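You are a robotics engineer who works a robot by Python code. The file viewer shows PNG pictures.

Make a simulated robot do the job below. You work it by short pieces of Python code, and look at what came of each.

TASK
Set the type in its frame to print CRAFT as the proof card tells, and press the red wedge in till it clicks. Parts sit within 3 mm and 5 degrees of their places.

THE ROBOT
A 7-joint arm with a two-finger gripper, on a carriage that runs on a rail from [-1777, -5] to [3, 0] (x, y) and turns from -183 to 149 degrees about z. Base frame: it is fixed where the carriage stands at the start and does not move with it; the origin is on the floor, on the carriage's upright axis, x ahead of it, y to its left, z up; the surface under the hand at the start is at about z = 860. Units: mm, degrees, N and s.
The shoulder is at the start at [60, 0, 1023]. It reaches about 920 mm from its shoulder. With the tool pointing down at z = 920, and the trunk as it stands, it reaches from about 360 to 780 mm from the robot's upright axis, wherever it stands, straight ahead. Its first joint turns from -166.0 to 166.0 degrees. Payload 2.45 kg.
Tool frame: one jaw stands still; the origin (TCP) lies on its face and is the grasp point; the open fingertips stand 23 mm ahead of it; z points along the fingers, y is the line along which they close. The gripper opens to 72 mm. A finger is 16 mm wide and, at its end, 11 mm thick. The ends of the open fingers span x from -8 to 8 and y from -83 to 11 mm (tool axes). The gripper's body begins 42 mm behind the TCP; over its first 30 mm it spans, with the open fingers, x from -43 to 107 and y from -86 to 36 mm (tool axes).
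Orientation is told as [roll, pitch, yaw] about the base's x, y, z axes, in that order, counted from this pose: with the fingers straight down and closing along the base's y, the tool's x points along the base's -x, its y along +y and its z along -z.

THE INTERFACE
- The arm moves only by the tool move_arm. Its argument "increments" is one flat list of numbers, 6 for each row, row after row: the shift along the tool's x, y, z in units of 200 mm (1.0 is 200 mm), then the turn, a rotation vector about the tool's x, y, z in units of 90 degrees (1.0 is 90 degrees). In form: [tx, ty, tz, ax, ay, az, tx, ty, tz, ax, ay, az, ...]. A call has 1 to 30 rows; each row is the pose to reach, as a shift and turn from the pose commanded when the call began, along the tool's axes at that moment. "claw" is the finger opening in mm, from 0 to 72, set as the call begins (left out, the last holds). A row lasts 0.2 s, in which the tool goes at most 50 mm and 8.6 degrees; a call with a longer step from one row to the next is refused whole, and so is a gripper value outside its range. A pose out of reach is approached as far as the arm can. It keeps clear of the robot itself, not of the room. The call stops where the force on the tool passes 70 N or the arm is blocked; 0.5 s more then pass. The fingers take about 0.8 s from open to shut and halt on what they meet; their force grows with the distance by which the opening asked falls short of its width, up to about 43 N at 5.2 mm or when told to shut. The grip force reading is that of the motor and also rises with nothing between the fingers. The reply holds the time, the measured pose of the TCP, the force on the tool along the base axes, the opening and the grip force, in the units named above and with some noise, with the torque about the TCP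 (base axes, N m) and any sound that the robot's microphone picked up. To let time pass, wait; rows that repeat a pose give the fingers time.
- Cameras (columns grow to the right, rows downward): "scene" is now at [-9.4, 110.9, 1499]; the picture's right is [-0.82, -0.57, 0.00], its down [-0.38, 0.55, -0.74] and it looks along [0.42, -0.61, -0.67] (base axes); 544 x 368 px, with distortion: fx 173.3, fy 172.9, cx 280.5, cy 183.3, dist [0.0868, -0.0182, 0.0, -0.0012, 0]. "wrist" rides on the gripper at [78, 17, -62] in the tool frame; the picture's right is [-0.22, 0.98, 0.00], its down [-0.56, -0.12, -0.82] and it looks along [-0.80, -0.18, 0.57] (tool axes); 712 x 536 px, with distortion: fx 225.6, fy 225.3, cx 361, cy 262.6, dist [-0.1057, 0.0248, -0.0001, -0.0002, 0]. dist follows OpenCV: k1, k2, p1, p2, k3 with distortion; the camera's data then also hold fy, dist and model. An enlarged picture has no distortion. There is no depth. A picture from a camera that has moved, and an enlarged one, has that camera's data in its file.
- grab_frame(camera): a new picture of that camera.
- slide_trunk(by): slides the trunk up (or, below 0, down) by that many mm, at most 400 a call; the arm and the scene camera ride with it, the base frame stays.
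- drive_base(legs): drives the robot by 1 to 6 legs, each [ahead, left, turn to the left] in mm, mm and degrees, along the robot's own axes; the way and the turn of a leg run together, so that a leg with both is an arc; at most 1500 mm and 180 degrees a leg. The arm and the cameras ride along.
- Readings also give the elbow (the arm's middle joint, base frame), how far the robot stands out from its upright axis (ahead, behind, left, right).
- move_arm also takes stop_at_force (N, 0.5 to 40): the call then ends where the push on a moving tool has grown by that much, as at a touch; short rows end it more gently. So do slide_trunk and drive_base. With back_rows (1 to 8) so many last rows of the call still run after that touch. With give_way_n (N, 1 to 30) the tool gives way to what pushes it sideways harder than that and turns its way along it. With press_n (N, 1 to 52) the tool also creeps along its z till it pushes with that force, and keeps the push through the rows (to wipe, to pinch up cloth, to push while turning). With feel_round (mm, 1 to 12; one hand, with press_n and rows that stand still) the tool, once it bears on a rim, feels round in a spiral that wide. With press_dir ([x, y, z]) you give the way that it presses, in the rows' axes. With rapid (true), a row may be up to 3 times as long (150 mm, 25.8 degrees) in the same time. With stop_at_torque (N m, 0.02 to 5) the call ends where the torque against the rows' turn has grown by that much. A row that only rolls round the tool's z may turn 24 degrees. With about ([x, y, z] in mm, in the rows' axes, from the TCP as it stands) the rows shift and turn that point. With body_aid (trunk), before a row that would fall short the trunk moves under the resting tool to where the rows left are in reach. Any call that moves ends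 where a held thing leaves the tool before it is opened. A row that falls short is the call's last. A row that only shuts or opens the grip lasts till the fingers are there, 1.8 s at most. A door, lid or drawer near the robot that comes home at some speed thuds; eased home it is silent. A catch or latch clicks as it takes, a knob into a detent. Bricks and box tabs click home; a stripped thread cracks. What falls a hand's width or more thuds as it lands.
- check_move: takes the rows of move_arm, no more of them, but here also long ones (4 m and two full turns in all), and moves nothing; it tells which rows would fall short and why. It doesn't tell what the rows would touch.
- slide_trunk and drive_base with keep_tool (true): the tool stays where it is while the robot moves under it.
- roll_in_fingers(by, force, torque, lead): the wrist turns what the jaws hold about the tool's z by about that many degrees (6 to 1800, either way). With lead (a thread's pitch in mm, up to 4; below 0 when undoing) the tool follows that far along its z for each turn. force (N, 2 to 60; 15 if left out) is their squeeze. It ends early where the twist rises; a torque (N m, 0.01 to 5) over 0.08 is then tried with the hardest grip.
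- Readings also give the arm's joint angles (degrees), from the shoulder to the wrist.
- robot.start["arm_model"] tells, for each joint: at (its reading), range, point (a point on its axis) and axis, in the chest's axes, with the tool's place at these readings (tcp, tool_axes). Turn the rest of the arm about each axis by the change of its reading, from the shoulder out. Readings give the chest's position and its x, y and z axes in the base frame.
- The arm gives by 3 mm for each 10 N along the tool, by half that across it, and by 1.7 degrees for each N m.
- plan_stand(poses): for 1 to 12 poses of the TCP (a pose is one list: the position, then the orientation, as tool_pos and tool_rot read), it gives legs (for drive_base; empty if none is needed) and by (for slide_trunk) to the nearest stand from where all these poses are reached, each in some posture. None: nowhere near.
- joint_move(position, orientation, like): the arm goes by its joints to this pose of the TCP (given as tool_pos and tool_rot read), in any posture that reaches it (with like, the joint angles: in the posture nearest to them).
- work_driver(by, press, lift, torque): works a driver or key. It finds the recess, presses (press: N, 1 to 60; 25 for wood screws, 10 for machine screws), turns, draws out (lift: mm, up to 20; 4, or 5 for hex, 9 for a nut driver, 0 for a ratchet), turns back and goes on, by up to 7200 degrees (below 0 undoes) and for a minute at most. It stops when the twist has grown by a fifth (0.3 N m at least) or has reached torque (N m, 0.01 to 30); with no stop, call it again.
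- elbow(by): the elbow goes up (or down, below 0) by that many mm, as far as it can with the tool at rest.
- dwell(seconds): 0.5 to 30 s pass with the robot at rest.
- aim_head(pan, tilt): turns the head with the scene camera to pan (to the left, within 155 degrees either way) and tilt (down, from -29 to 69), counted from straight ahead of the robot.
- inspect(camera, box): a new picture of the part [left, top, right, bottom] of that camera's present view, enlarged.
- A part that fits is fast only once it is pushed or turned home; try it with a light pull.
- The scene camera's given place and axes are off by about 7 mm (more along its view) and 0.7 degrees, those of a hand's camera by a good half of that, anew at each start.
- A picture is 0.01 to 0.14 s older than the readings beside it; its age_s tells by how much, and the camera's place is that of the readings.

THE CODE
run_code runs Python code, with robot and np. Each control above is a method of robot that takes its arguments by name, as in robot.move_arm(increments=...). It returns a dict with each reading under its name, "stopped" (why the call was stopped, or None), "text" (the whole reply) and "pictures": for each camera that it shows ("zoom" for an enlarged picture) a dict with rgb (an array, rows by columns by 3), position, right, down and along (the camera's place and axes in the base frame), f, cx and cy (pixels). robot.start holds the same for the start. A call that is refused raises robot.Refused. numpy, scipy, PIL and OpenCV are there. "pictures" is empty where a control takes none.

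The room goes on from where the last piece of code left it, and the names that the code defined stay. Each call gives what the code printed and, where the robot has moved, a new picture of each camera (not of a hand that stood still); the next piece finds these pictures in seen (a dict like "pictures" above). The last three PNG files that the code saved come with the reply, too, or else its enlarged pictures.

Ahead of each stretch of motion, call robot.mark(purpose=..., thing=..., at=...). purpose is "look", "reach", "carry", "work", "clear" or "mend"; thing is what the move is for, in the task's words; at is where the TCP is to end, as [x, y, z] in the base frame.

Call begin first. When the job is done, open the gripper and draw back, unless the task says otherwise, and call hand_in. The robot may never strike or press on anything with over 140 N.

Request:
begin()

```text
The code runs in /workdir/runs/start0.
clock: 0.0
tool_pos: [54.0, -410.7, 1123.1]
tool_rot: [0.0, 0.0, 0.0]
force: [0.4, 0.4, 0.1]
ft_torque: [0.01, -0.04, -0.02]
finger_gap: 72.1
grip_force: 0.0
joint angles: [91.7, 9.4, 0.9, 107.4, -21.0, 74.5, -111.5]
elbow: [58.0, -101.5, 1414.3]
trunk travel left (down, up): [-506.0, 84.0]
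robot x, y, heading: [-1.1, -2.0, -0.1]
stands out: [218.0, 1988.0, 218.0, 496.0]
chest position: [0.6, 0.5, 1022.4]
chest axes: [[1.0, 0.0, 0.0], [0.0, 1.0, 0.0], [0.0, 0.0, 1.0]]
head pan, tilt: [-55.5, 42.3]
at 0 s; pictures: scene, wrist
```

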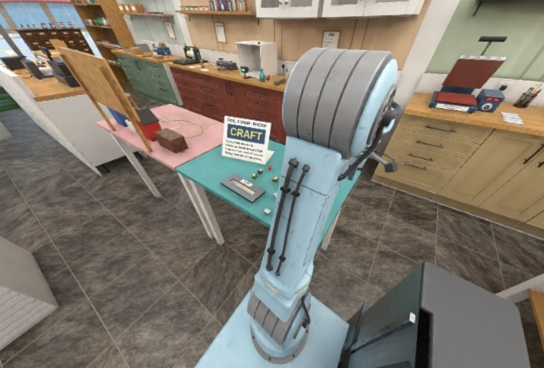

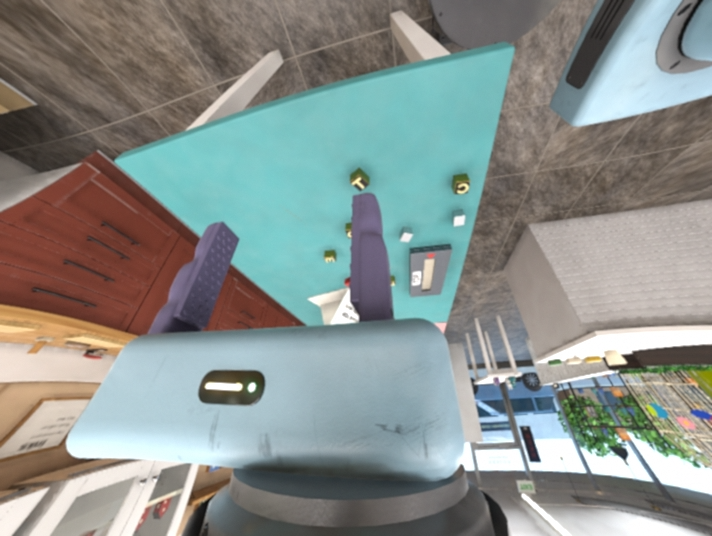

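```python
from PIL import Image
import json
print({k:v for k,v in robot.start.items() if k not in('pictures','text')})
def sv(p,name): Image.fromarray(p['rgb'].astype('uint8')).save(name)
def info(p): return {k:v for k,v in p.items() if k!='rgb'}
z1=robot.inspect(camera='scene',box=[212,105,282,170])['pictures']['zoom']; sv(z1,'z1.png'); print(info(z1),z1['rgb'].shape)
z2=robot.inspect(camera='scene',box=[210,150,300,222])['pictures']['zoom']; sv(z2,'z2.png'); print(info(z2))
z3=robot.inspect(camera='wrist',box=[310,160,490,310])['pictures']['zoom']; sv(z3,'z3.png'); print(info(z3))
for k,p in robot.start['pictures'].items(): print(k,info(p))
```

```text
{'stopped': None, 'clock': 0.0, 'tool_pos': [54.0, -410.7, 1123.1], 'tool_rot': [0.0, 0.0, 0.0], 'force': [0.4, 0.4, 0.1], 'ft_torque': [0.01, -0.04, -0.02], 'finger_gap': 72.1, 'grip_force': 0.0, 'joint angles': [91.7, 9.4, 0.9, 107.4, -21.0, 74.5, -111.5], 'elbow': [58.0, -101.5, 1414.3], 'trunk travel left (down, up)': [-506.0, 84.0], 'robot x, y, heading': [-1.1, -2.0, -0.1], 'stands out': [218.0, 1988.0, 218.0, 496.0], 'chest position': [0.6, 0.5, 1022.4], 'chest axes': [[1.0, 0.0, 0.0], [0.0, 1.0, 0.0], [0.0, 0.0, 1.0]], 'head pan, tilt': [-55.5, 42.3], 'arm_model': {'at': [91.66, 9.36, 0.91, 107.4, -20.96, 74.52, -111.5], 'range': [[-164.0, 164.0], [-84.0, 118.0], [-147.0, 147.0], [2.0, 147.0], [-164.0, 164.0], [-164.0, 164.0], [-172.0, 172.0]], 'point': [[60.0, 0.0, -168.4], [60.0, 0.0, 0.0], [59.4, -19.8, 120.1], [57.6, -103.7, 394.3], [56.2, -213.6, 381.7], [53.8, -410.3, 282.5], [53.8, -410.4, 212.5]], 'axis': [[0.0, 0.0, -1.0], [0.9996, -0.0289, 0.0], [-0.0047, -0.1625, 0.9867], [0.9999, -0.0134, 0.0026], [-0.0108, -0.8929, -0.4502], [0.8057, -0.318, -0.4997], [0.0005, -0.0002, -1.0]], 'slides': [False, False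, False, False, False, False, False], 'tcp': [53.9, -410.4, 100.9], 'tool_axes': [[-1.0, 0.0006, -0.0005], [0.0006, 1.0, -0.0002], [0.0005, -0.0002, -1.0]]}}
{'position': array([  -9.4,  110.9, 1499. ]), 'right': array([-0.8242, -0.5663,  0.    ]), 'down': array([-0.3812,  0.5547, -0.7396]), 'along': array([ 0.4189, -0.6095, -0.6731]), 'f': 1003.8, 'cx': 462.9, 'cy': 447.2, 'age_s': 0.027} (371, 544, 3)
{'position': array([  -9.4,  110.9, 1499. ]), 'right': array([-0.8242, -0.5663,  0.    ]), 'down': array([-0.3812,  0.5547, -0.7396]), 'along': array([ 0.4189, -0.6095, -0.6731]), 'f': 896.2, 'cx': 401.1, 'cy': 171.7, 'age_s': 0.027}
{'position': array([ -23.1, -392.7, 1186.1]), 'right': array([2.189e-01, 9.757e-01, 4.000e-04]), 'down': array([ 0.5598, -0.126 ,  0.819 ]), 'along': array([ 0.7991, -0.1791, -0.5738]), 'f': 769.2, 'cx': 212.5, 'cy': 370.4, 'age_s': 0.042}
scene {'position': array([  -9.4,  110.9, 1499. ]), 'right': array([-0.8242, -0.5663,  0.    ]), 'down': array([-0.3812,  0.5547, -0.7396]), 'along': array([ 0.4189, -0.6095, -0.6731]), 'f': 173.3, 'cx': 280.5, 'cy': 183.3, 'fy': 172.9, 'dist': array([ 0.0868, -0.0182,  0.    , -0.0012,  0.    ]), 'model': 'radial', 'age_s': 0.027}
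wrist {'position': array([ -23.1, -392.7, 1186.1]), 'right': array([2.189e-01, 9.757e-01, 4.000e-04]), 'down': array([ 0.5598, -0.126 ,  0.819 ]), 'along': array([ 0.7991, -0.1791, -0.5738]), 'f': 225.6, 'cx': 361.0, 'cy': 262.6, 'fy': 225.3, 'dist': array([-1.057e-01,  2.480e-02, -1.000e-04, -2.000e-04,  0.000e+00]), 'model': 'radial', 'age_s': 0.042}
at 0 s; pictures: z1.png, z2.png, z3.png
```

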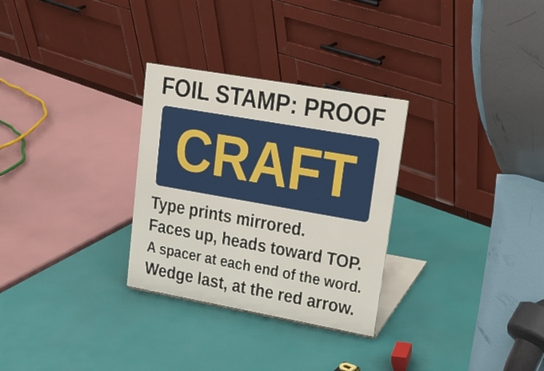

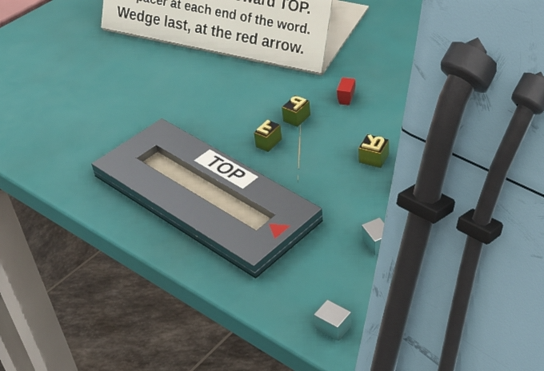

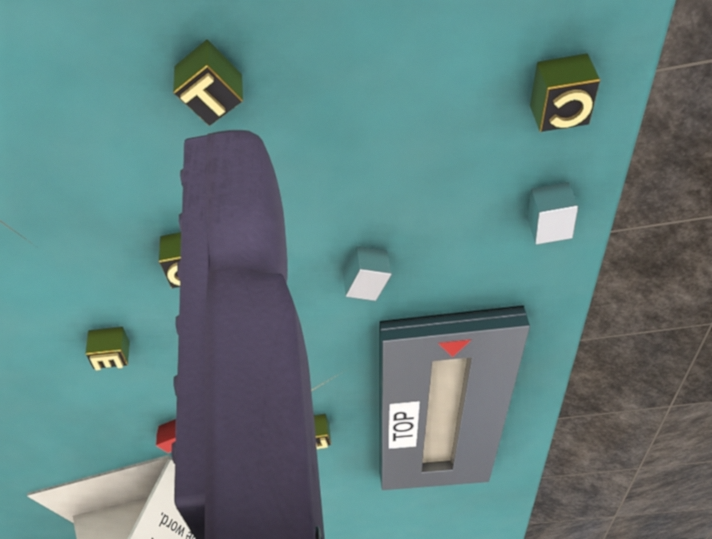

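```python
import cv2
def ray(p,u,v):
    if 'dist' in p:
        K=np.array([[p['f'],0,p['cx']],[0,p.get('fy',p['f']),p['cy']],[0,0,1.]])
        xy=cv2.undistortPointsIter(np.array([[[u,v]]],float),K,np.array(p['dist'],float),None,None,(3,100,1e-9))[0,0]
    else: xy=((u-p['cx'])/p['f'],(v-p['cy'])/p['f'])
    d=np.array(p['along'])+xy[0]*np.array(p['right'])+xy[1]*np.array(p['down'])
    return np.array(p['position'],float),d/np.linalg.norm(d)
def onz(p,u,v,z):
    o,d=ray(p,u,v); return o+d*(z-o[2])/d[2]
def proj(p,X):
    r=np.array(X,float)-p['position']; x,y,z=r@p['right'],r@p['down'],r@p['along']
    x/=z;y/=z
    if 'dist' in p:
        k1,k2,p1,p2,k3=p['dist']; r2=x*x+y*y; s=1+k1*r2+k2*r2*r2+k3*r2**3
        x,y=x*s+2*p1*x*y+p2*(r2+2*x*x),y*s+p1*(r2+2*y*y)+2*p2*x*y
    return np.array([p['cx']+p['f']*x,p['cy']+p.get('fy',p['f'])*y])
def tri(obs):
    A=np.zeros((3,3));b=np.zeros(3);R=[]
    for p,u,v in obs:
        o,d=ray(p,u,v);M=np.eye(3)-np.outer(d,d);A+=M;b+=M@o;R.append((o,M))
    X=np.linalg.solve(A,b)
    return X.round(1),[round(float(np.linalg.norm(M@(X-o))),1) for o,M in R]
def zoom(cam,box,name=None):
    z=robot.inspect(camera=cam,box=[int(b) for b in box])['pictures']['zoom']
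    if name: sv(z,name)
    return z
np.set_printoptions(suppress=True,precision=2)
for n,a,b in [('frame near/arrow',(256,270),(529,325)),('frame top/arrow',(322,209),(381,339)),('far top',(163,120),(383,488)),('far near',(93,164),(489,481)),('spacer1',(333,314),(556,225)),('arrow',(278,230),(454,347))]:
    print(n,tri([(z2,*a),(z3,*b)]))
s1=zoom('scene',[240,155,290,189],'s1.png')
s2=zoom('scene',[218,172,272,208],'s2.png')
w1=zoom('wrist',[380,220,490,303],'w1.png')
```

```text
frame near/arrow (array([ 420.3, -273.7,  864.1]), [0.1, 0.1])
frame top/arrow (array([ 418.9, -372.3,  862.6]), [1.9, 1.9])
far top (array([ 652.3, -381. ,  864. ]), [2.5, 2.5])
far near (array([ 657.8, -285.2,  865. ]), [2.9, 2.9])
spacer1 (array([ 325.4, -270.2,  867.2]), [1.6, 1.6])
arrow (array([ 434.5, -323. ,  865.7]), [1.5, 1.5])
at 0 s; pictures: s1.png, s2.png, w1.png
```

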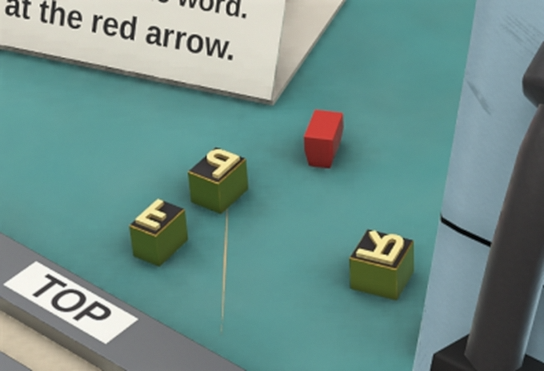

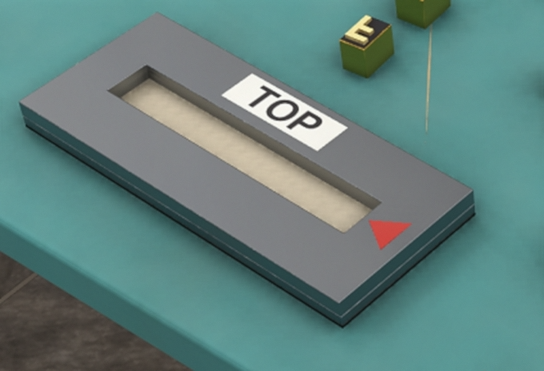

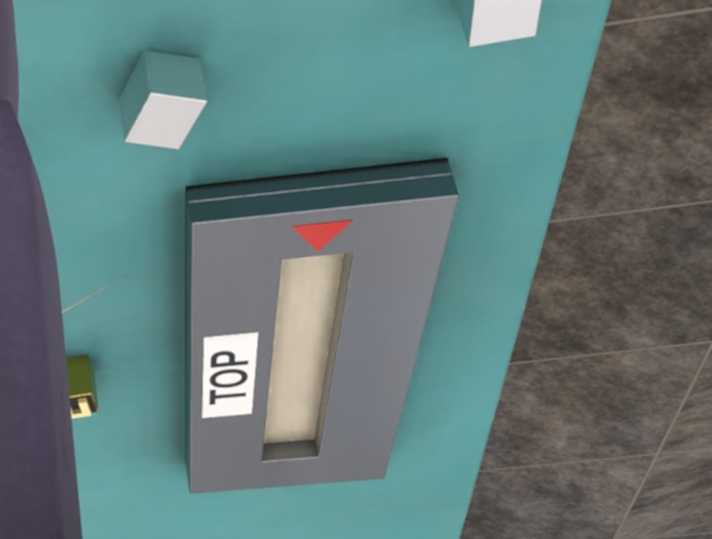

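```python
for n,p,u,v in [('F?',s1,160,213),('P',s1,218,163),('R',s1,381,247),('wedge',s1,324,124),('spacer2',z2,377,232),('spacer1',z2,333,314),
 ('T',z3,207,95),('C',z3,570,106),('sp1',z3,556,225),('sp2',z3,369,284),('E?',z3,107,360),('hid',z3,182,272),('wedge',z3,175,445),('F?',z3,315,440)]:
    print(n,onz(p,u,v,868))
for n,a,b in [('slot arrow/near',(346,233),(352,253)),('slot arrow/top',(381,203),(282,259)),('slot far/top',(148,65),(262,461)),('slot far/near',(108,90),(319,456)),('c1',(338,303),(457,194)),('c1 bottom',(344,327),(447,158)),('c2',(474,190),(193,223)),('c3',(158,13),(191,492)),('c4',(19,103),(385,478))]:
    print(n,tri([(s2,*a),(w1,*b)]))
w2=zoom('wrist',[300,205,420,295],'w2.png')
s3=zoom('scene',[170,130,380,272],'s3.png')
```

```text
F? [ 546.64 -438.67  868.  ]
P [ 548.72 -488.96  868.  ]
R [ 434.86 -482.09  868.  ]
wedge [ 522.61 -549.57  868.  ]
spacer2 [ 353.22 -375.27  868.  ]
spacer1 [ 326.64 -270.95  868.  ]
T [ 195.97 -444.42  868.  ]
C [ 240.42 -274.52  868.  ]
sp1 [ 322.34 -270.24  868.  ]
sp2 [ 349.97 -376.66  868.  ]
E? [ 391.03 -561.95  868.  ]
hid [ 313.85 -487.24  868.  ]
wedge [ 519.12 -546.4   868.  ]
F? [ 536.47 -431.21  868.  ]
slot arrow/near (array([ 450.6, -310.7,  865.8]), [1.8, 1.8])
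slot arrow/top (array([ 450.8, -337.3,  864.6]), [1.9, 1.9])
slot far/top (array([ 625.1, -345.6,  865.1]), [2.4, 2.4])
slot far/near (array([ 627.2, -318.2,  865. ]), [2.9, 2.9])
c1 (array([ 423.5, -274.1,  864.3]), [2.3, 2.3])
c1 bottom (array([ 422.1, -274.2,  848. ]), [2.2, 2.2])
c2 (array([ 417.5, -370.7,  865.5]), [1.7, 1.7])
c3 (array([ 654.5, -381.5,  864.2]), [2.5, 2.5])
c4 (array([ 659.5, -284.5,  864.6]), [2.6, 2.6])
at 0 s; pictures: w2.png, s3.png
```

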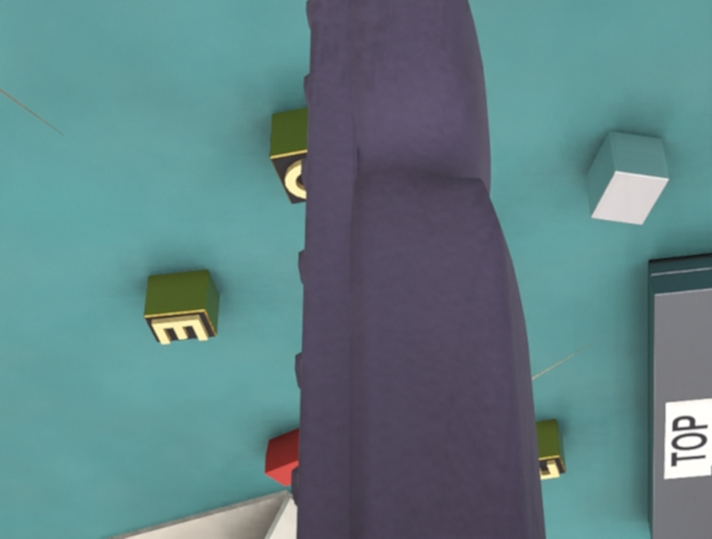

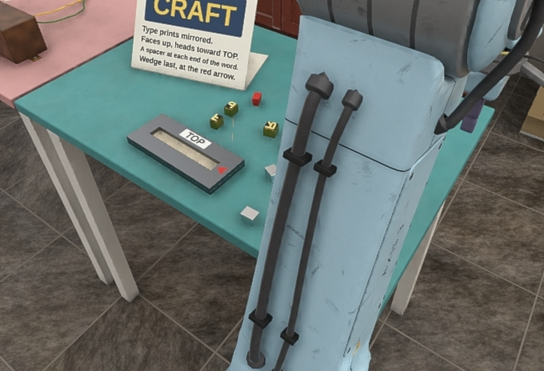

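```python
r0=robot.inspect(camera='wrist',box=[300,135,420,225]); print({k:v for k,v in r0.items() if k!='pictures'})
a1=r0['pictures']['zoom']; sv(a1,'a1.png')
a2=zoom('wrist',[385,160,505,250],'a2.png')
a3=zoom('scene',[250,182,295,222],'a3.png')
print(info(a1),info(a2),info(a3))
```

```text
{'stopped': None, 'text': '5.65 times; it has an f, cx and cy of its own', '5.65 times; it has an f, cx and cy of its own': ''}
{'position': array([ -23.1, -392.7, 1186.1]), 'right': array([0.22, 0.98, 0.  ]), 'down': array([ 0.56, -0.13,  0.82]), 'along': array([ 0.8 , -0.18, -0.57]), 'f': 1274.0, 'cx': 361.8, 'cy': 752.0, 'age_s': 0.042} {'position': array([ -23.1, -392.7, 1186.1]), 'right': array([0.22, 0.98, 0.  ]), 'down': array([ 0.56, -0.13,  0.82]), 'along': array([ 0.8 , -0.18, -0.57]), 'f': 1241.1, 'cx': -132.6, 'cy': 605.3, 'age_s': 0.042} {'position': array([  -9.4,  110.9, 1499. ]), 'right': array([-0.82, -0.57,  0.  ]), 'down': array([-0.38,  0.55, -0.74]), 'along': array([ 0.42, -0.61, -0.67]), 'f': 1611.0, 'cx': 345.9, 'cy': 11.8, 'age_s': 0.027}
at 0 s; pictures: a1.png, a2.png, a3.png
```

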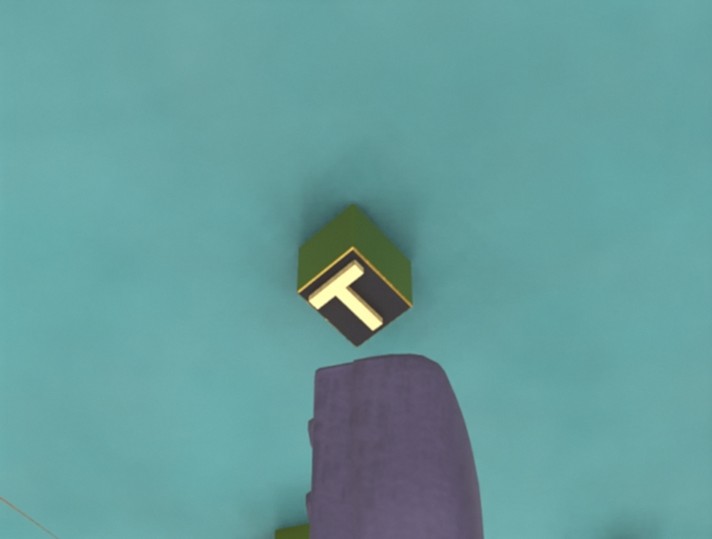

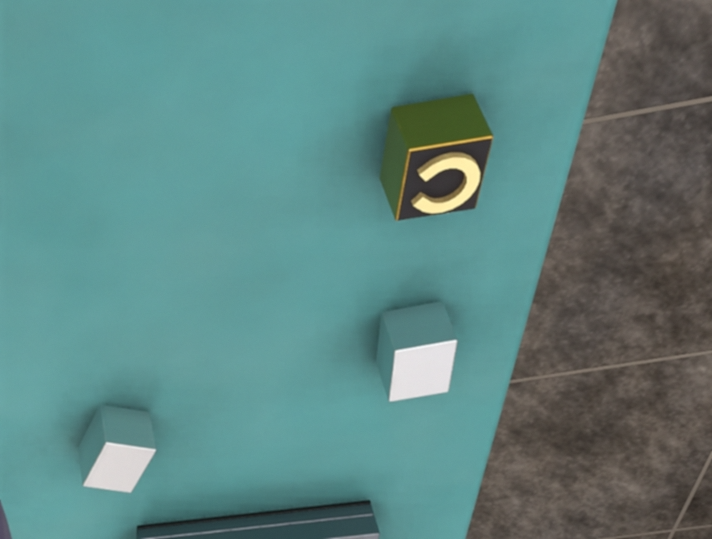

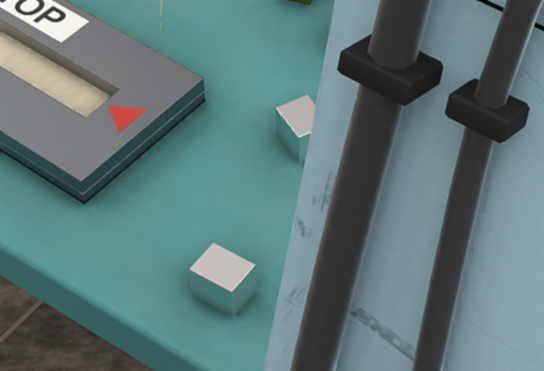

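```python
from scipy.spatial.transform import Rotation as Rot
from scipy.optimize import least_squares
def quad(p,pts,z):
    P=np.array([onz(p,u,v,z) for u,v in pts]); c=P.mean(0)
    e=[P[(i+1)%4]-P[i] for i in range(4)]
    return c.round(1),[(round(float(np.linalg.norm(x)),1),round(float(np.degrees(np.arctan2(x[1],x[0]))),1)) for x in e]
print([tri([(a2,*a),(a3,*b)]) for a,b in [((457,340),(232,290)),((395,350),(256,264)),((389,401),(214,243)),((449,392),(190,267)),((441,300),(233,315))]])
print('sp1',quad(a2,[(395,350),(457,340),(449,392),(389,401)],868))
print('sp2',quad(a2,[(106,443),(155,448),(131,492),(83,487)],868))
print('C',quad(a2,[(409,149),(493,136),(476,208),(396,220)],872))
print('T',quad(a1,[(353,247),(413,306),(358,347),(298,291)],872))
print('C bottom',onz(a2,473,93,848),onz(a2,391,107,848),onz(a2,493,136,872),onz(a2,409,149,872))
print('sp1 bottom',onz(a2,441,300,848),onz(a2,457,340,868))
print('F',quad(s1,[(131,218),(155,235),(186,214),(162,198)],872))
print('R',quad(s1,[(350,258),(399,268),(414,238),(366,229)],872))
print('W',quad(s1,[(304,138),(333,139),(344,113),(315,111)],875))
R0=np.diag([-1.,1,-1])
def Rm(rpy): return Rot.from_euler('xyz',rpy,degrees=True).as_matrix()@R0
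for pose in [[324,-270,890,0,0,90],[324,-270,890,0,0,-90],[615,-331,890,0,0,-2.6],[615,-331,890,0,0,177.4],[522,-549,890,0,0,0],[196,-444,890,0,0,-30]]:
    print(pose,robot.plan_stand(poses=[pose])['text'])
```

```text
[(array([ 312.5, -260.7,  868.1]), [2.1, 2.1]), (array([ 313. , -280.7,  867.5]), [1.9, 1.9]), (array([ 338.8, -279.7,  867.3]), [1.7, 1.7]), (array([ 337.9, -259.8,  868.7]), [2.2, 2.2]), (array([ 313. , -260.8,  847.5]), [2.3, 2.3])]
sp1 (array([ 322.7, -270. ,  868. ]), [(20.2, 90.6), (25.8, 2.7), (20.5, -89.8), (25.7, -178.0)])
sp2 (array([ 351.1, -377.2,  868. ]), [(19.2, 69.0), (26.1, -22.8), (19.6, -111.6), (25.9, 156.1)])
C (array([ 237.2, -276.3,  872. ]), [(22.9, 88.0), (25.2, -1.1), (23.1, -91.7), (25.3, 178.5)])
T (array([ 194.3, -443.1,  872. ]), [(25.4, 29.6), (21.2, -60.9), (25.5, -150.9), (20.9, 118.9)])
C bottom [ 227.17 -263.27  848.  ] [ 226.67 -286.63  848.  ] [ 225.03 -264.55  872.  ] [ 224.24 -287.49  872.  ]
sp1 bottom [ 309.54 -260.6   848.  ] [ 309.76 -260.41  868.  ]
F (array([ 542.1, -432.8,  872. ]), [(19.6, 170.1), (22.2, -95.5), (19.2, -9.0), (21.9, 83.6)])
R (array([ 431., -478.,  872.]), [(26.2, -162.7), (24.6, -72.9), (25.9, 18.3), (24.1, 106.5)])
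W (array([ 516.1, -541.4,  875. ]), [(15.9, -148.8), (24.3, -67.6), (16.2, 27.9), (25.1, 113.5)])
[324, -270, 890, 0, 0, 90] legs: []
by: 0.0
[324, -270, 890, 0, 0, -90] legs: []
by: 0.0
[615, -331, 890, 0, 0, -2.6] legs: []
by: 0.0
[615, -331, 890, 0, 0, 177.4] legs: []
by: 0.0
[522, -549, 890, 0, 0, 0] legs: None
by: None
[196, -444, 890, 0, 0, -30] legs: []
by: 0.0
at 0 s; pictures: scene, wrist
```

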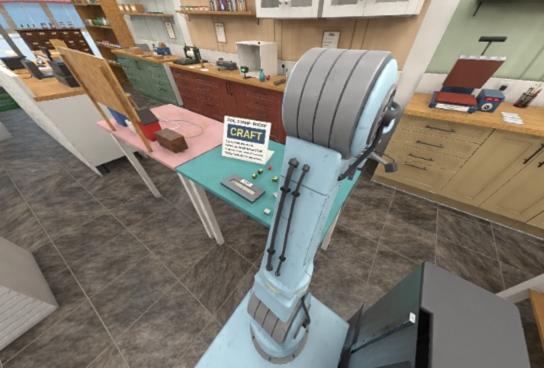

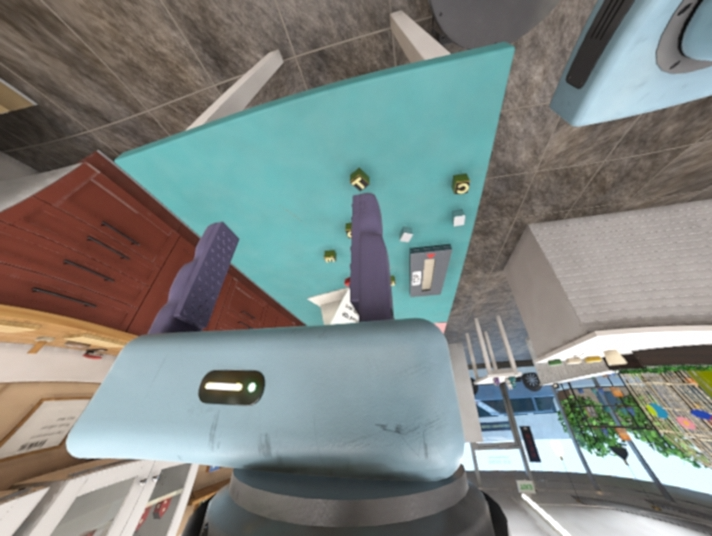

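```python
bl,br,bk=onz(z1,127,287,848),onz(z1,375,338,848),onz(z1,427,261,848)
print(bl,br,bk)
print('wrist view of card',onz(z3,28,496,848),onz(z3,172,457,848))
for z in (980,1000,1020): print(z,onz(z1,146,63,z),onz(z1,409,100,z))
AM=robot.start['arm_model']
def fk(q,chest=np.array([0.6,0.5,1022.4])):
    R=np.eye(3);t=np.zeros(3)
    for a,p,ax,qi in zip(AM['at'],AM['point'],AM['axis'],q):
        Ri=Rot.from_rotvec(np.radians(qi-a)*np.array(ax)/np.linalg.norm(ax)).as_matrix();p=np.array(p)
        t=t+R@(p-Ri@p);R=R@Ri
    return R@np.array(AM['tcp'])+t+chest,R@np.array(AM['tool_axes']).T
cmdP=np.array(robot.start['tool_pos']);cmdR=Rm([0,0,0])
def row(P,R,P0=None,Rr=None):
    P0=cmdP if P0 is None else P0; Rr=cmdR if Rr is None else Rr
    return list(Rr.T@(np.array(P,float)-P0)/200)+list(Rot.from_matrix(Rr.T@R).as_rotvec(degrees=True)/90)
for P,y in [([517,-543,890],25),([517,-530,890],25),([512,-530,885],25),([522,-556,890],-155),([617,-318,890],-2.6),([338,-270,885],-89),([542,-420,885],-5)]:
    print(P,y,robot.check_move(increments=row([P[0],P[1],960],Rm([0,0,y]))+row(P,Rm([0,0,y])))['text'], robot.plan_stand(poses=[P+[0,0,y]])['text'])
```

```text
[ 876.72 -485.52  848.  ] [ 575.58 -570.43  848.  ] [ 621.17 -729.89  848.  ]
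wrist view of card [ 620.59 -725.84  848.  ] [ 574.03 -564.45  848.  ]
980 [1088.43 -744.77  980.  ] [ 730.65 -847.98  980.  ]
1000 [1046.12 -711.8  1000.  ] [ 702.13 -811.03 1000.  ]
1020 [1003.82 -678.83 1020.  ] [ 673.61 -774.08 1020.  ]
[517, -543, 890] 25 every row is in reach legs: [[0.0, 0.0, -30.0]]
by: 0.0
[517, -530, 890] 25 every row is in reach legs: [[0.0, 0.0, -15.0]]
by: 0.0
[512, -530, 885] 25 every row is in reach legs: [[0.0, 0.0, -15.0]]
by: 0.0
[522, -556, 890] -155 every row is in reach legs: None
by: None
[617, -318, 890] -2.6 every row is in reach legs: []
by: 0.0
[338, -270, 885] -89 every row is in reach legs: []
by: 0.0
[542, -420, 885] -5 every row is in reach legs: []
by: 0.0
at 0 s; pictures: scene, wrist
```

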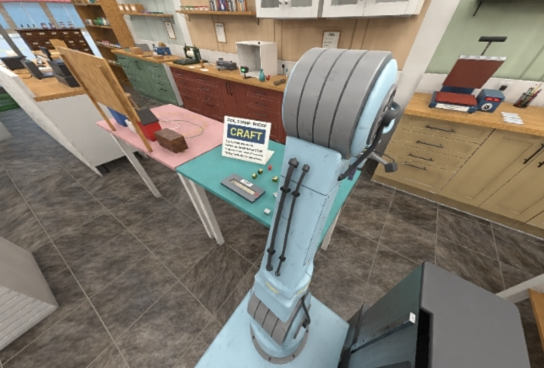

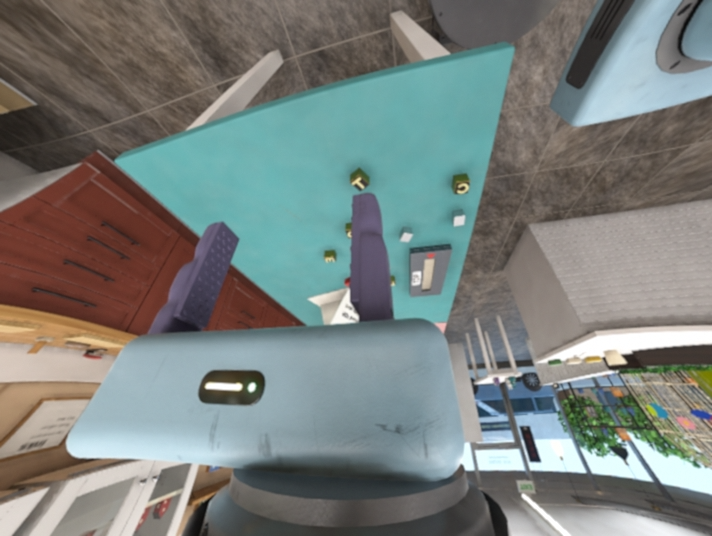

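```python
LOG=[]; last=robot.start
def show(r):
    print({k:r[k] for k in ('stopped','clock','tool_pos','tool_rot','force','ft_torque','finger_gap','grip_force','joint angles','chest position') if k in r})
    ex={k:v for k,v in r.items() if k not in robot.start and k!='pictures'}
    if ex: print('  extra',ex)
def plan(wps,step=36.,ang=7.5,nmin=2,blend=0.):
    # wps: list of (pos,R); rounded corners, eased start and end
    Ps=[cmdP]+[np.array(w[0],float) for w in wps]; Rs=[cmdR]+[w[1] for w in wps]
    rv=[np.zeros(3)]
    for i in range(len(wps)): rv.append(rv[-1]+Rot.from_matrix(Rs[i+1]@Rs[i].T).as_rotvec(degrees=True))
    Q=[np.r_[p,r] for p,r in zip(Ps,rv)]; D=[Q[0]]
    for i in range(1,len(Q)-1):
        la,lb=np.linalg.norm((Q[i]-Q[i-1])[:3]),np.linalg.norm((Q[i+1]-Q[i])[:3])
        a=Q[i]+(Q[i-1]-Q[i])*min(.5,blend/max(la,1e-6)); b=Q[i]+(Q[i+1]-Q[i])*min(.5,blend/max(lb,1e-6))
        for t in np.linspace(0,1,12): D.append((1-t)**2*a+2*t*(1-t)*Q[i]+t*t*b)
    D=np.array(D+[Q[-1]]); d=np.diff(D,axis=0)
    s=np.r_[0,np.cumsum(np.maximum(np.linalg.norm(d[:,:3],axis=1)/step,np.linalg.norm(d[:,3:],axis=1)/ang)+1e-9)]
    n=nmin
    while True:
        w=np.array([min(1,(i+.7)/2.2,(n-1-i+.7)/2.2) for i in range(n)])
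        if w.max()/w.sum()*s[-1]<=1 and w.sum()>=s[-1]: break
        n+=1
    out=[]
    for u in np.cumsum(w)/w.sum()*s[-1]:
        q=np.array([np.interp(u,s,D[:,k]) for k in range(6)])
        out.append((q[:3],Rot.from_rotvec(q[3:],degrees=True).as_matrix()@cmdR))
    out[-1]=(Ps[-1],Rs[-1])
    return out
def run(poses,**kw):
    global cmdP,cmdR,last
    inc=[float(x) for P,R in poses for x in row(P,R)]
    r=robot.move_arm(increments=inc,**kw); last=r
    if r['stopped'] or 'press_n' in kw or 'give_way_n' in kw: cmdP,cmdR=np.array(r['tool_pos'],float),Rm(r['tool_rot'])
    else: cmdP,cmdR=np.array(poses[-1][0],float),poses[-1][1]
    LOG.append((cmdP.copy(),cmdR.copy(),r)); show(r); return r
def go(wps,step=36.,ang=7.5,nmin=2,blend=15.,**kw): return run(plan(wps,step,ang,nmin,blend),**kw)
def Y(y): return Rm([0,0,y])
def zat(X,name=None,cam='wrist',k=6.,p=None):
    p=p or last['pictures'][cam]; u,v=proj(p,X); H,W=p['rgb'].shape[:2]; w,h=W/k/2,H/k/2
    u=min(max(u,w),W-w); v=min(max(v,h),H-h)
    return zoom(cam,[round(u-w),round(v-h),round(u+w),round(v+h)],name)
V0={'T':a1,'C':a2,'frame':w1,'E':w2}
robot.mark(purpose='reach',thing='first spacer',at=[338,-270,884])
r=go([([262,-307,1000],Y(-62))],claw=42)
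```

```text
{'stopped': None, 'clock': 2.6, 'tool_pos': [260.1, -306.2, 999.4], 'tool_rot': [-0.1, 0.2, -62.0], 'force': [-0.8, 0.1, -1.0], 'ft_torque': [0.0, -0.02, -0.01], 'finger_gap': 42.1, 'grip_force': 0.0, 'joint angles': [59.5, 13.6, 3.1, 127.0, -13.2, 46.1, -5.6], 'chest position': [0.6, 0.4, 1022.4]}
  extra {"joints allow a turn about the tool's z of": [320.0, -210.0]}
at 3 s; pictures: scene, wrist
```

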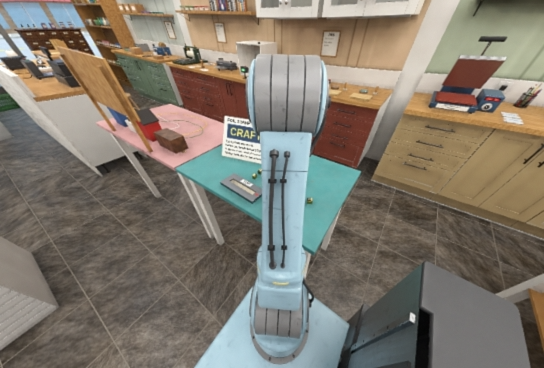

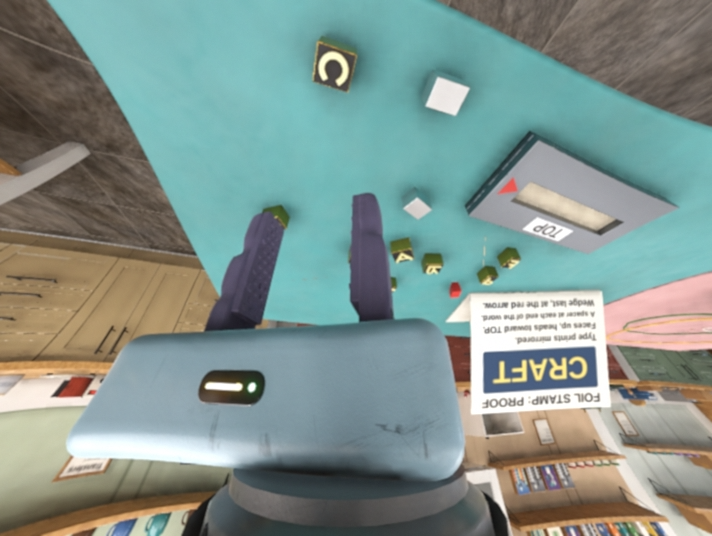

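```python
print(last['text']); print(info(last['pictures']['wrist'])); print(info(seen['wrist']))
b1=zat([323,-270,862],'b1.png'); b2=zat([237,-276,865],'b2.png'); b3=zoom('wrist',[372,186,492,276],'b3.png')
print(info(b1),info(b3))
```

```text
clock: 2.6
tool_pos: [260.1, -306.2, 999.4]
tool_rot: [-0.1, 0.2, -62.0]
force: [-0.8, 0.1, -1.0]
ft_torque: [0.0, -0.02, -0.01]
finger_gap: 42.1
grip_force: 0.0
joint angles: [59.5, 13.6, 3.1, 127.0, -13.2, 46.1, -5.6]
elbow: [128.5, -111.7, 1409.4]
joints allow a turn about the tool's z of: [320.0, -210.0]
trunk travel left (down, up): [-506.0, 84.0]
robot x, y, heading: [-1.1, -2.0, -0.1]
stands out: [323.0, 1988.0, 218.0, 368.0]
chest position: [0.6, 0.4, 1022.4]
chest axes: [[1.0, 0.0, 0.0], [0.0, 1.0, 0.0001], [0.0, -0.0001, 1.0]]
head pan, tilt: [-55.5, 42.3]
Traceback (most recent call last):
  File "code8", line 2, in <module>
    print(last['text']); print(info(last['pictures']['wrist'])); print(info(seen['wrist']))
                                    ~~~~~~~~~~~~~~~~^^^^^^^^^
KeyError: 'wrist'
at 3 s; pictures: none, as the robot has not moved
```

```python
b4=zoom('wrist',[460,125,590,223],'b4.png'); b5=zoom('wrist',[560,170,680,260],'b5.png'); b6=zoom('wrist',[412,230,532,320],'b6.png')
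b0=seen['wrist']
```

```text
at 3 s; pictures: b4.png, b5.png, b6.png
```

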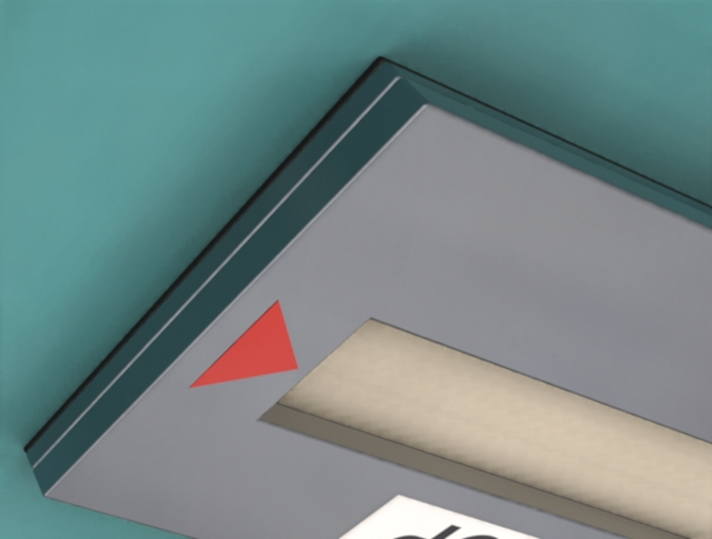

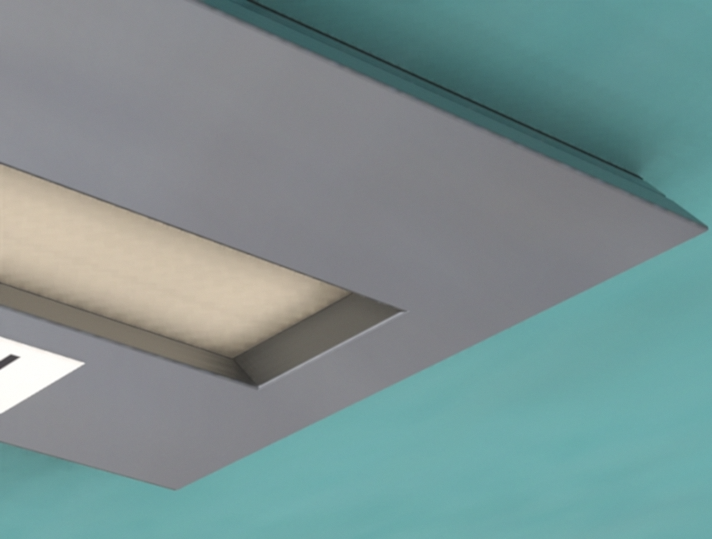

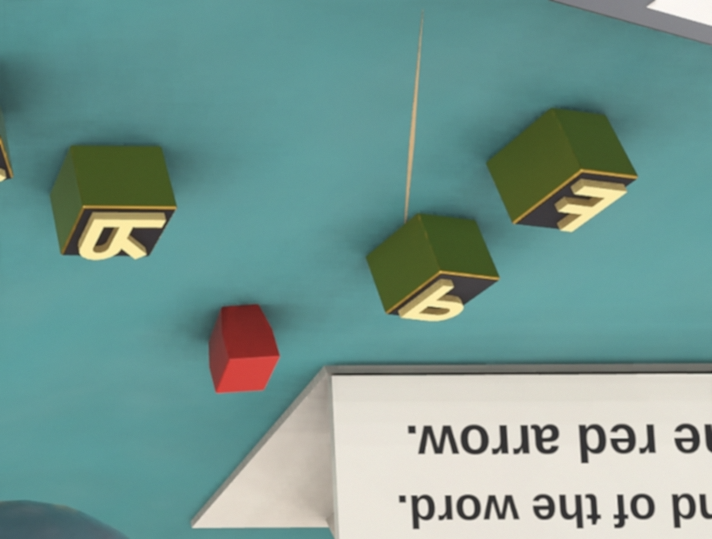

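```python
def grab(cam='wrist'): return robot.grab_frame(camera=cam)['pictures'][cam]
def zat(X,name=None,cam='wrist',k=6.,p=None):
    p=p or grab(cam); u,v=proj(p,X); H,W=p['rgb'].shape[:2]; w,h=W/k/2,H/k/2
    u=min(max(u,w),W-w); v=min(max(v,h),H-h)
    return zoom(cam,[round(u-w),round(v-h),round(u+w),round(v+h)],name)
np.set_printoptions(suppress=True,precision=4)
g=robot.grab_frame(camera='wrist'); print(g['text'],info(g['pictures']['wrist']))
b1=zat([323,-270,862],'b1.png'); b2=zat([237,-276,865],'b2.png'); b3=zoom('wrist',[372,182,492,272],'b3.png')
for b in (b0,b1,b3,b4): print(info(b))
```

```text
taken {'position': array([ 241.8, -230.4, 1063.2]), 'right': array([ 0.9636,  0.2671, -0.0031]), 'down': array([ 0.1562, -0.5542,  0.8176]), 'along': array([ 0.2167, -0.7883, -0.5759]), 'f': 225.6, 'cx': 361.0, 'cy': 262.6, 'fy': 225.3, 'dist': array([-0.1057,  0.0248, -0.0001, -0.0002,  0.    ]), 'model': 'radial', 'age_s': 0.034}
{'position': array([ 241.8, -230.4, 1063.2]), 'right': array([ 0.9636,  0.2671, -0.0031]), 'down': array([ 0.1562, -0.5542,  0.8176]), 'along': array([ 0.2167, -0.7883, -0.5759]), 'f': 225.6, 'cx': 361.0, 'cy': 262.6, 'fy': 225.3, 'dist': array([-0.1057,  0.0248, -0.0001, -0.0002,  0.    ]), 'model': 'radial', 'age_s': 0.034}
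{'position': array([ 241.8, -230.4, 1063.2]), 'right': array([ 0.9636,  0.2671, -0.0031]), 'down': array([ 0.1562, -0.5542,  0.8176]), 'along': array([ 0.2167, -0.7883, -0.5759]), 'f': 1093.1, 'cx': -110.1, 'cy': 1142.8, 'age_s': 0.034}
{'position': array([ 241.8, -230.4, 1063.2]), 'right': array([ 0.9636,  0.2671, -0.0031]), 'down': array([ 0.1562, -0.5542,  0.8176]), 'along': array([ 0.2167, -0.7883, -0.5759]), 'f': 1269.3, 'cx': -62.2, 'cy': 480.6, 'age_s': 0.034}
{'position': array([ 241.8, -230.4, 1063.2]), 'right': array([ 0.9636,  0.2671, -0.0031]), 'down': array([ 0.1562, -0.5542,  0.8176]), 'along': array([ 0.2167, -0.7883, -0.5759]), 'f': 1030.2, 'cx': -463.0, 'cy': 715.3, 'age_s': 0.034}
at 3 s; pictures: b1.png, b2.png, b3.png
```

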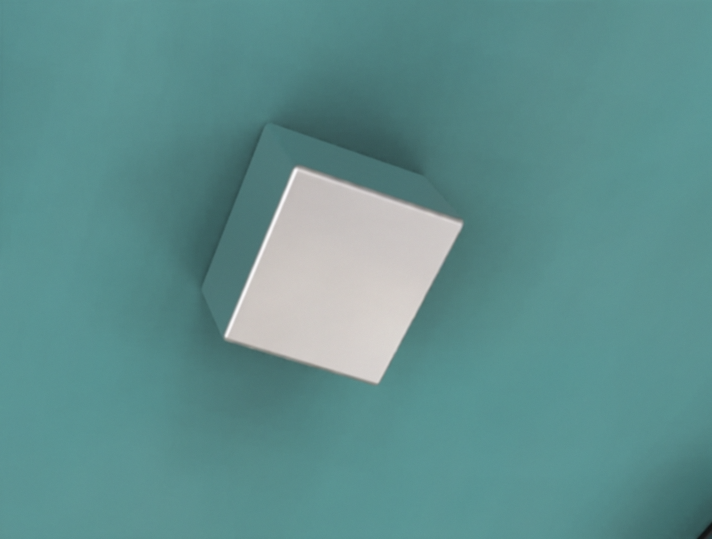

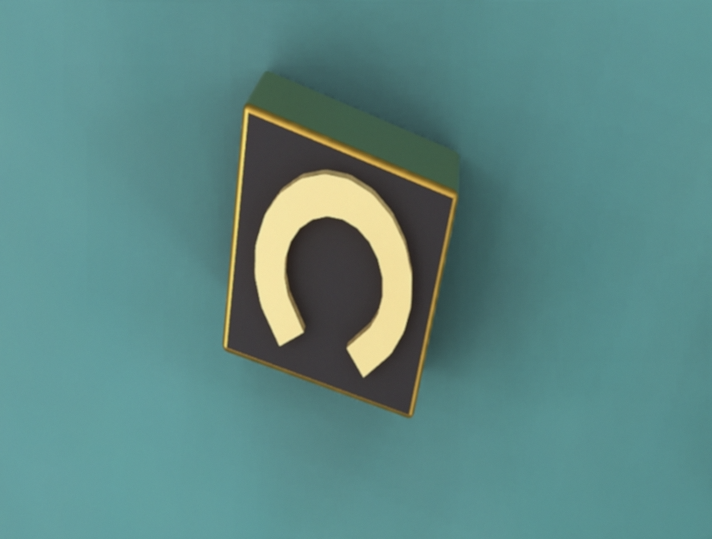

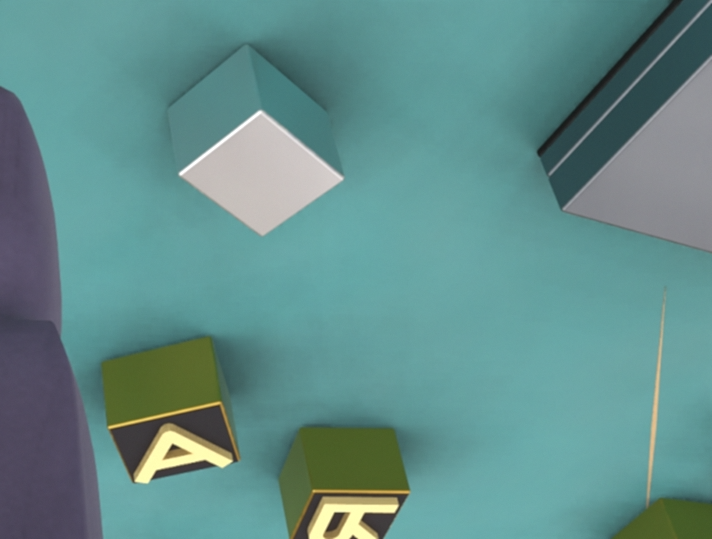

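```python
np.set_printoptions(suppress=True,precision=2)
OBS=[]
def add(p,**pts):
    for k,(u,v) in pts.items(): OBS.append((k,p,u,v))
add(a2,s1a=(395,350),s1b=(457,340),s1c=(449,392),s1d=(389,401),s1b0=(441,300),Ca=(409,149),Cb=(493,136),Cc=(476,208),Cd=(396,220),Cb0=(473,93),s2a=(106,443),s2b=(155,448),s2c=(131,492),s2d=(83,487))
add(b1,s1a=(224,339),s1b=(296,166),s1c=(465,221),s1d=(379,385),s1b0=(267,122))
add(b2,Ca=(223,350),Cb=(245,105),Cc=(458,194),Cd=(412,418),Cb0=(266,71))
add(b3,s2a=(179,175),s2b=(261,110),s2c=(344,178),s2d=(263,236))
add(w1,k1=(352,253),k2=(282,259),k3=(262,461),k4=(319,456),ar0=(318,250),ar1=(353,220),ar2=(292,226),c1=(457,194),c2=(193,223),c3=(191,492),c4=(385,478),l1=(258,332),l2=(253,414),c10=(447,158),c20=(186,186))
add(b4,k1=(371,318),k2=(257,421),ar0=(298,368),ar1=(278,300),ar2=(188,388),c1=(426,103),c2=(45,495),l1=(400,495),c10=(379,56),c20=(23,449))
add(b5,k3=(258,387),k4=(407,311),c3=(176,490),c4=(708,228),l2=(85,363))
for k in dict.fromkeys(o[0] for o in OBS): print(k,tri([o[1:] for o in OBS if o[0]==k]))
r=go([([338,-270,922],Y(-89))])
```

```text
s1a (array([ 307.8, -280.4,  869.2]), [1.0, 1.0])
s1b (array([ 307.2, -260.2,  869.3]), [1.3, 1.3])
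s1c (array([ 333.5, -258.9,  868.8]), [1.1, 1.1])
s1d (array([ 334.3, -279.4,  868.4]), [0.8, 0.8])
s1b0 (array([ 307.2, -260.1,  849.1]), [1.5, 1.5])
Ca (array([ 221.8, -286.9,  873.7]), [1.5, 1.5])
Cb (array([ 222.5, -263.8,  873.7]), [1.8, 1.8])
Cc (array([ 248.4, -264.2,  872.9]), [1.6, 1.6])
Cd (array([ 247.7, -287.5,  872.8]), [1.4, 1.4])
Cb0 (array([ 222.6, -263.6,  852.7]), [1.8, 1.8])
s2a (array([ 332.2, -381. ,  870.8]), [0.3, 0.3])
s2b (array([ 340.9, -363.2,  869.4]), [0.1, 0.1])
s2c (array([ 364. , -373.3,  870. ]), [0.1, 0.1])
s2d (array([ 355.7, -391.4,  870.7]), [0.3, 0.3])
k1 (array([ 449.7, -309.9,  864.7]), [0.1, 0.1])
k2 (array([ 445.5, -337.2,  866.9]), [0.6, 0.6])
k3 (array([ 624.5, -344.5,  864.7]), [1.4, 1.4])
k4 (array([ 627.5, -316.8,  864. ]), [1.8, 1.8])
ar0 (array([ 443.4, -323.4,  866. ]), [0.5, 0.5])
ar1 (array([ 425.2, -311.1,  866.5]), [0.1, 0.1])
ar2 (array([ 422.7, -333.8,  867.6]), [0.3, 0.3])
c1 (array([ 421.2, -273.3,  863.3]), [0.1, 0.1])
c2 (array([ 412.9, -370.2,  867.4]), [0.3, 0.3])
c3 (array([ 651.1, -380.4,  865.4]), [1.8, 1.8])
c4 (array([ 660.9, -283. ,  863.2]), [1.6, 1.6])
l1 (array([ 499.4, -346.4,  866.1]), [0.9, 0.9])
l2 (array([ 570.4, -348.9,  866.7]), [1.0, 1.0])
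c10 (array([ 420.2, -273.1,  846.4]), [0.4, 0.4])
c20 (array([ 412.2, -370.6,  849.8]), [0.2, 0.2])
{'stopped': None, 'clock': 4.2, 'tool_pos': [337.6, -269.0, 922.7], 'tool_rot': [-0.3, 0.1, -89.0], 'force': [-0.1, -0.6, -0.1], 'ft_torque': [0.02, 0.0, -0.01], 'finger_gap': 42.1, 'grip_force': 0.1, 'joint angles': [43.4, 24.9, -0.7, 128.0, -7.8, 31.7, 36.5], 'chest position': [0.6, 0.5, 1022.0]}
  extra {"joints allow a turn about the tool's z of": [280.0, -260.0]}
at 4 s; pictures: scene, wrist
```

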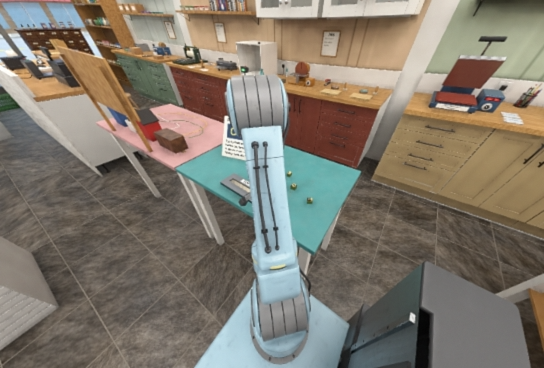

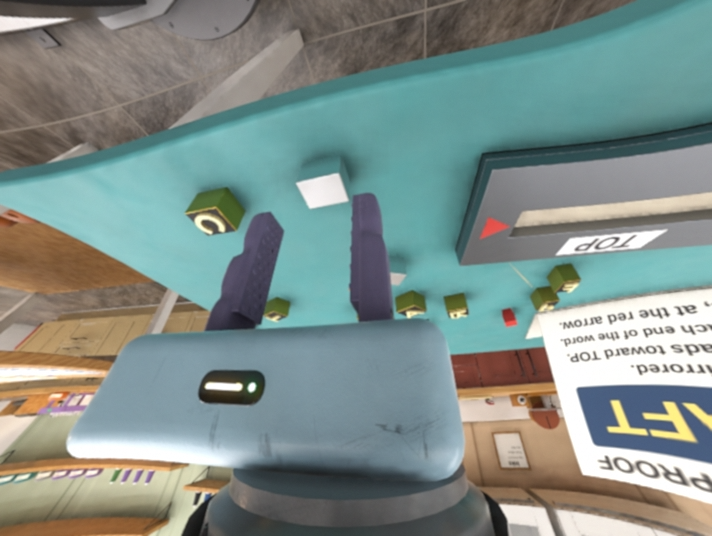

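```python
c0=seen['wrist']
c1=zoom('wrist',[270,140,390,230],'c1.png'); c2=zoom('wrist',[175,170,295,260],'c2.png'); c3=zoom('wrist',[440,140,620,275],'c3.png')
```

```text
at 4 s; pictures: c1.png, c2.png, c3.png
```

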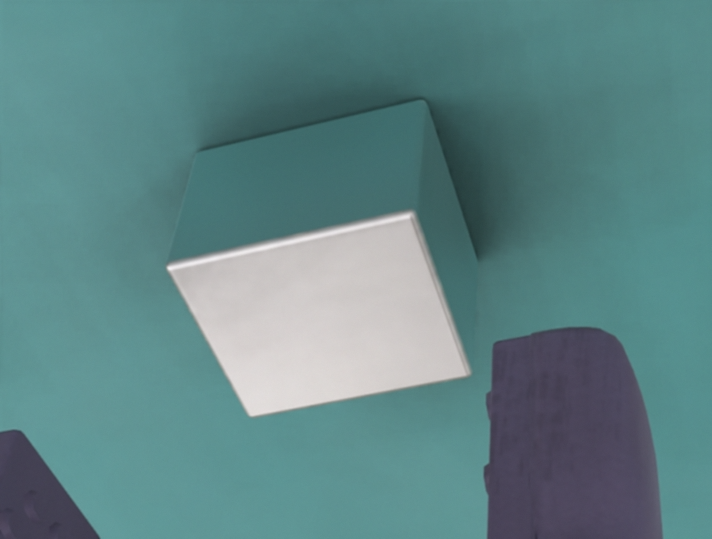

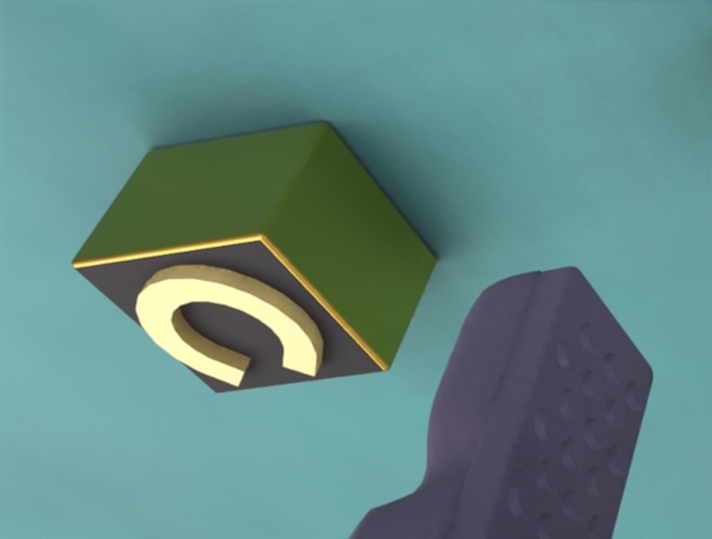

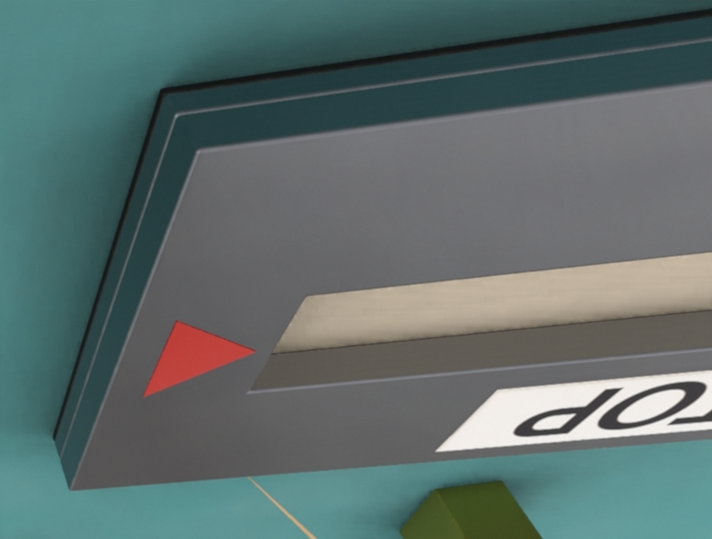

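```python
c4=zoom('wrist',[200,180,400,330],'c4.png'); c5=zoom('wrist',[380,255,500,345],'c5.png'); c6=zoom('wrist',[480,255,600,345],'c6.png')
```

```text
at 4 s; pictures: c4.png, c5.png, c6.png
```

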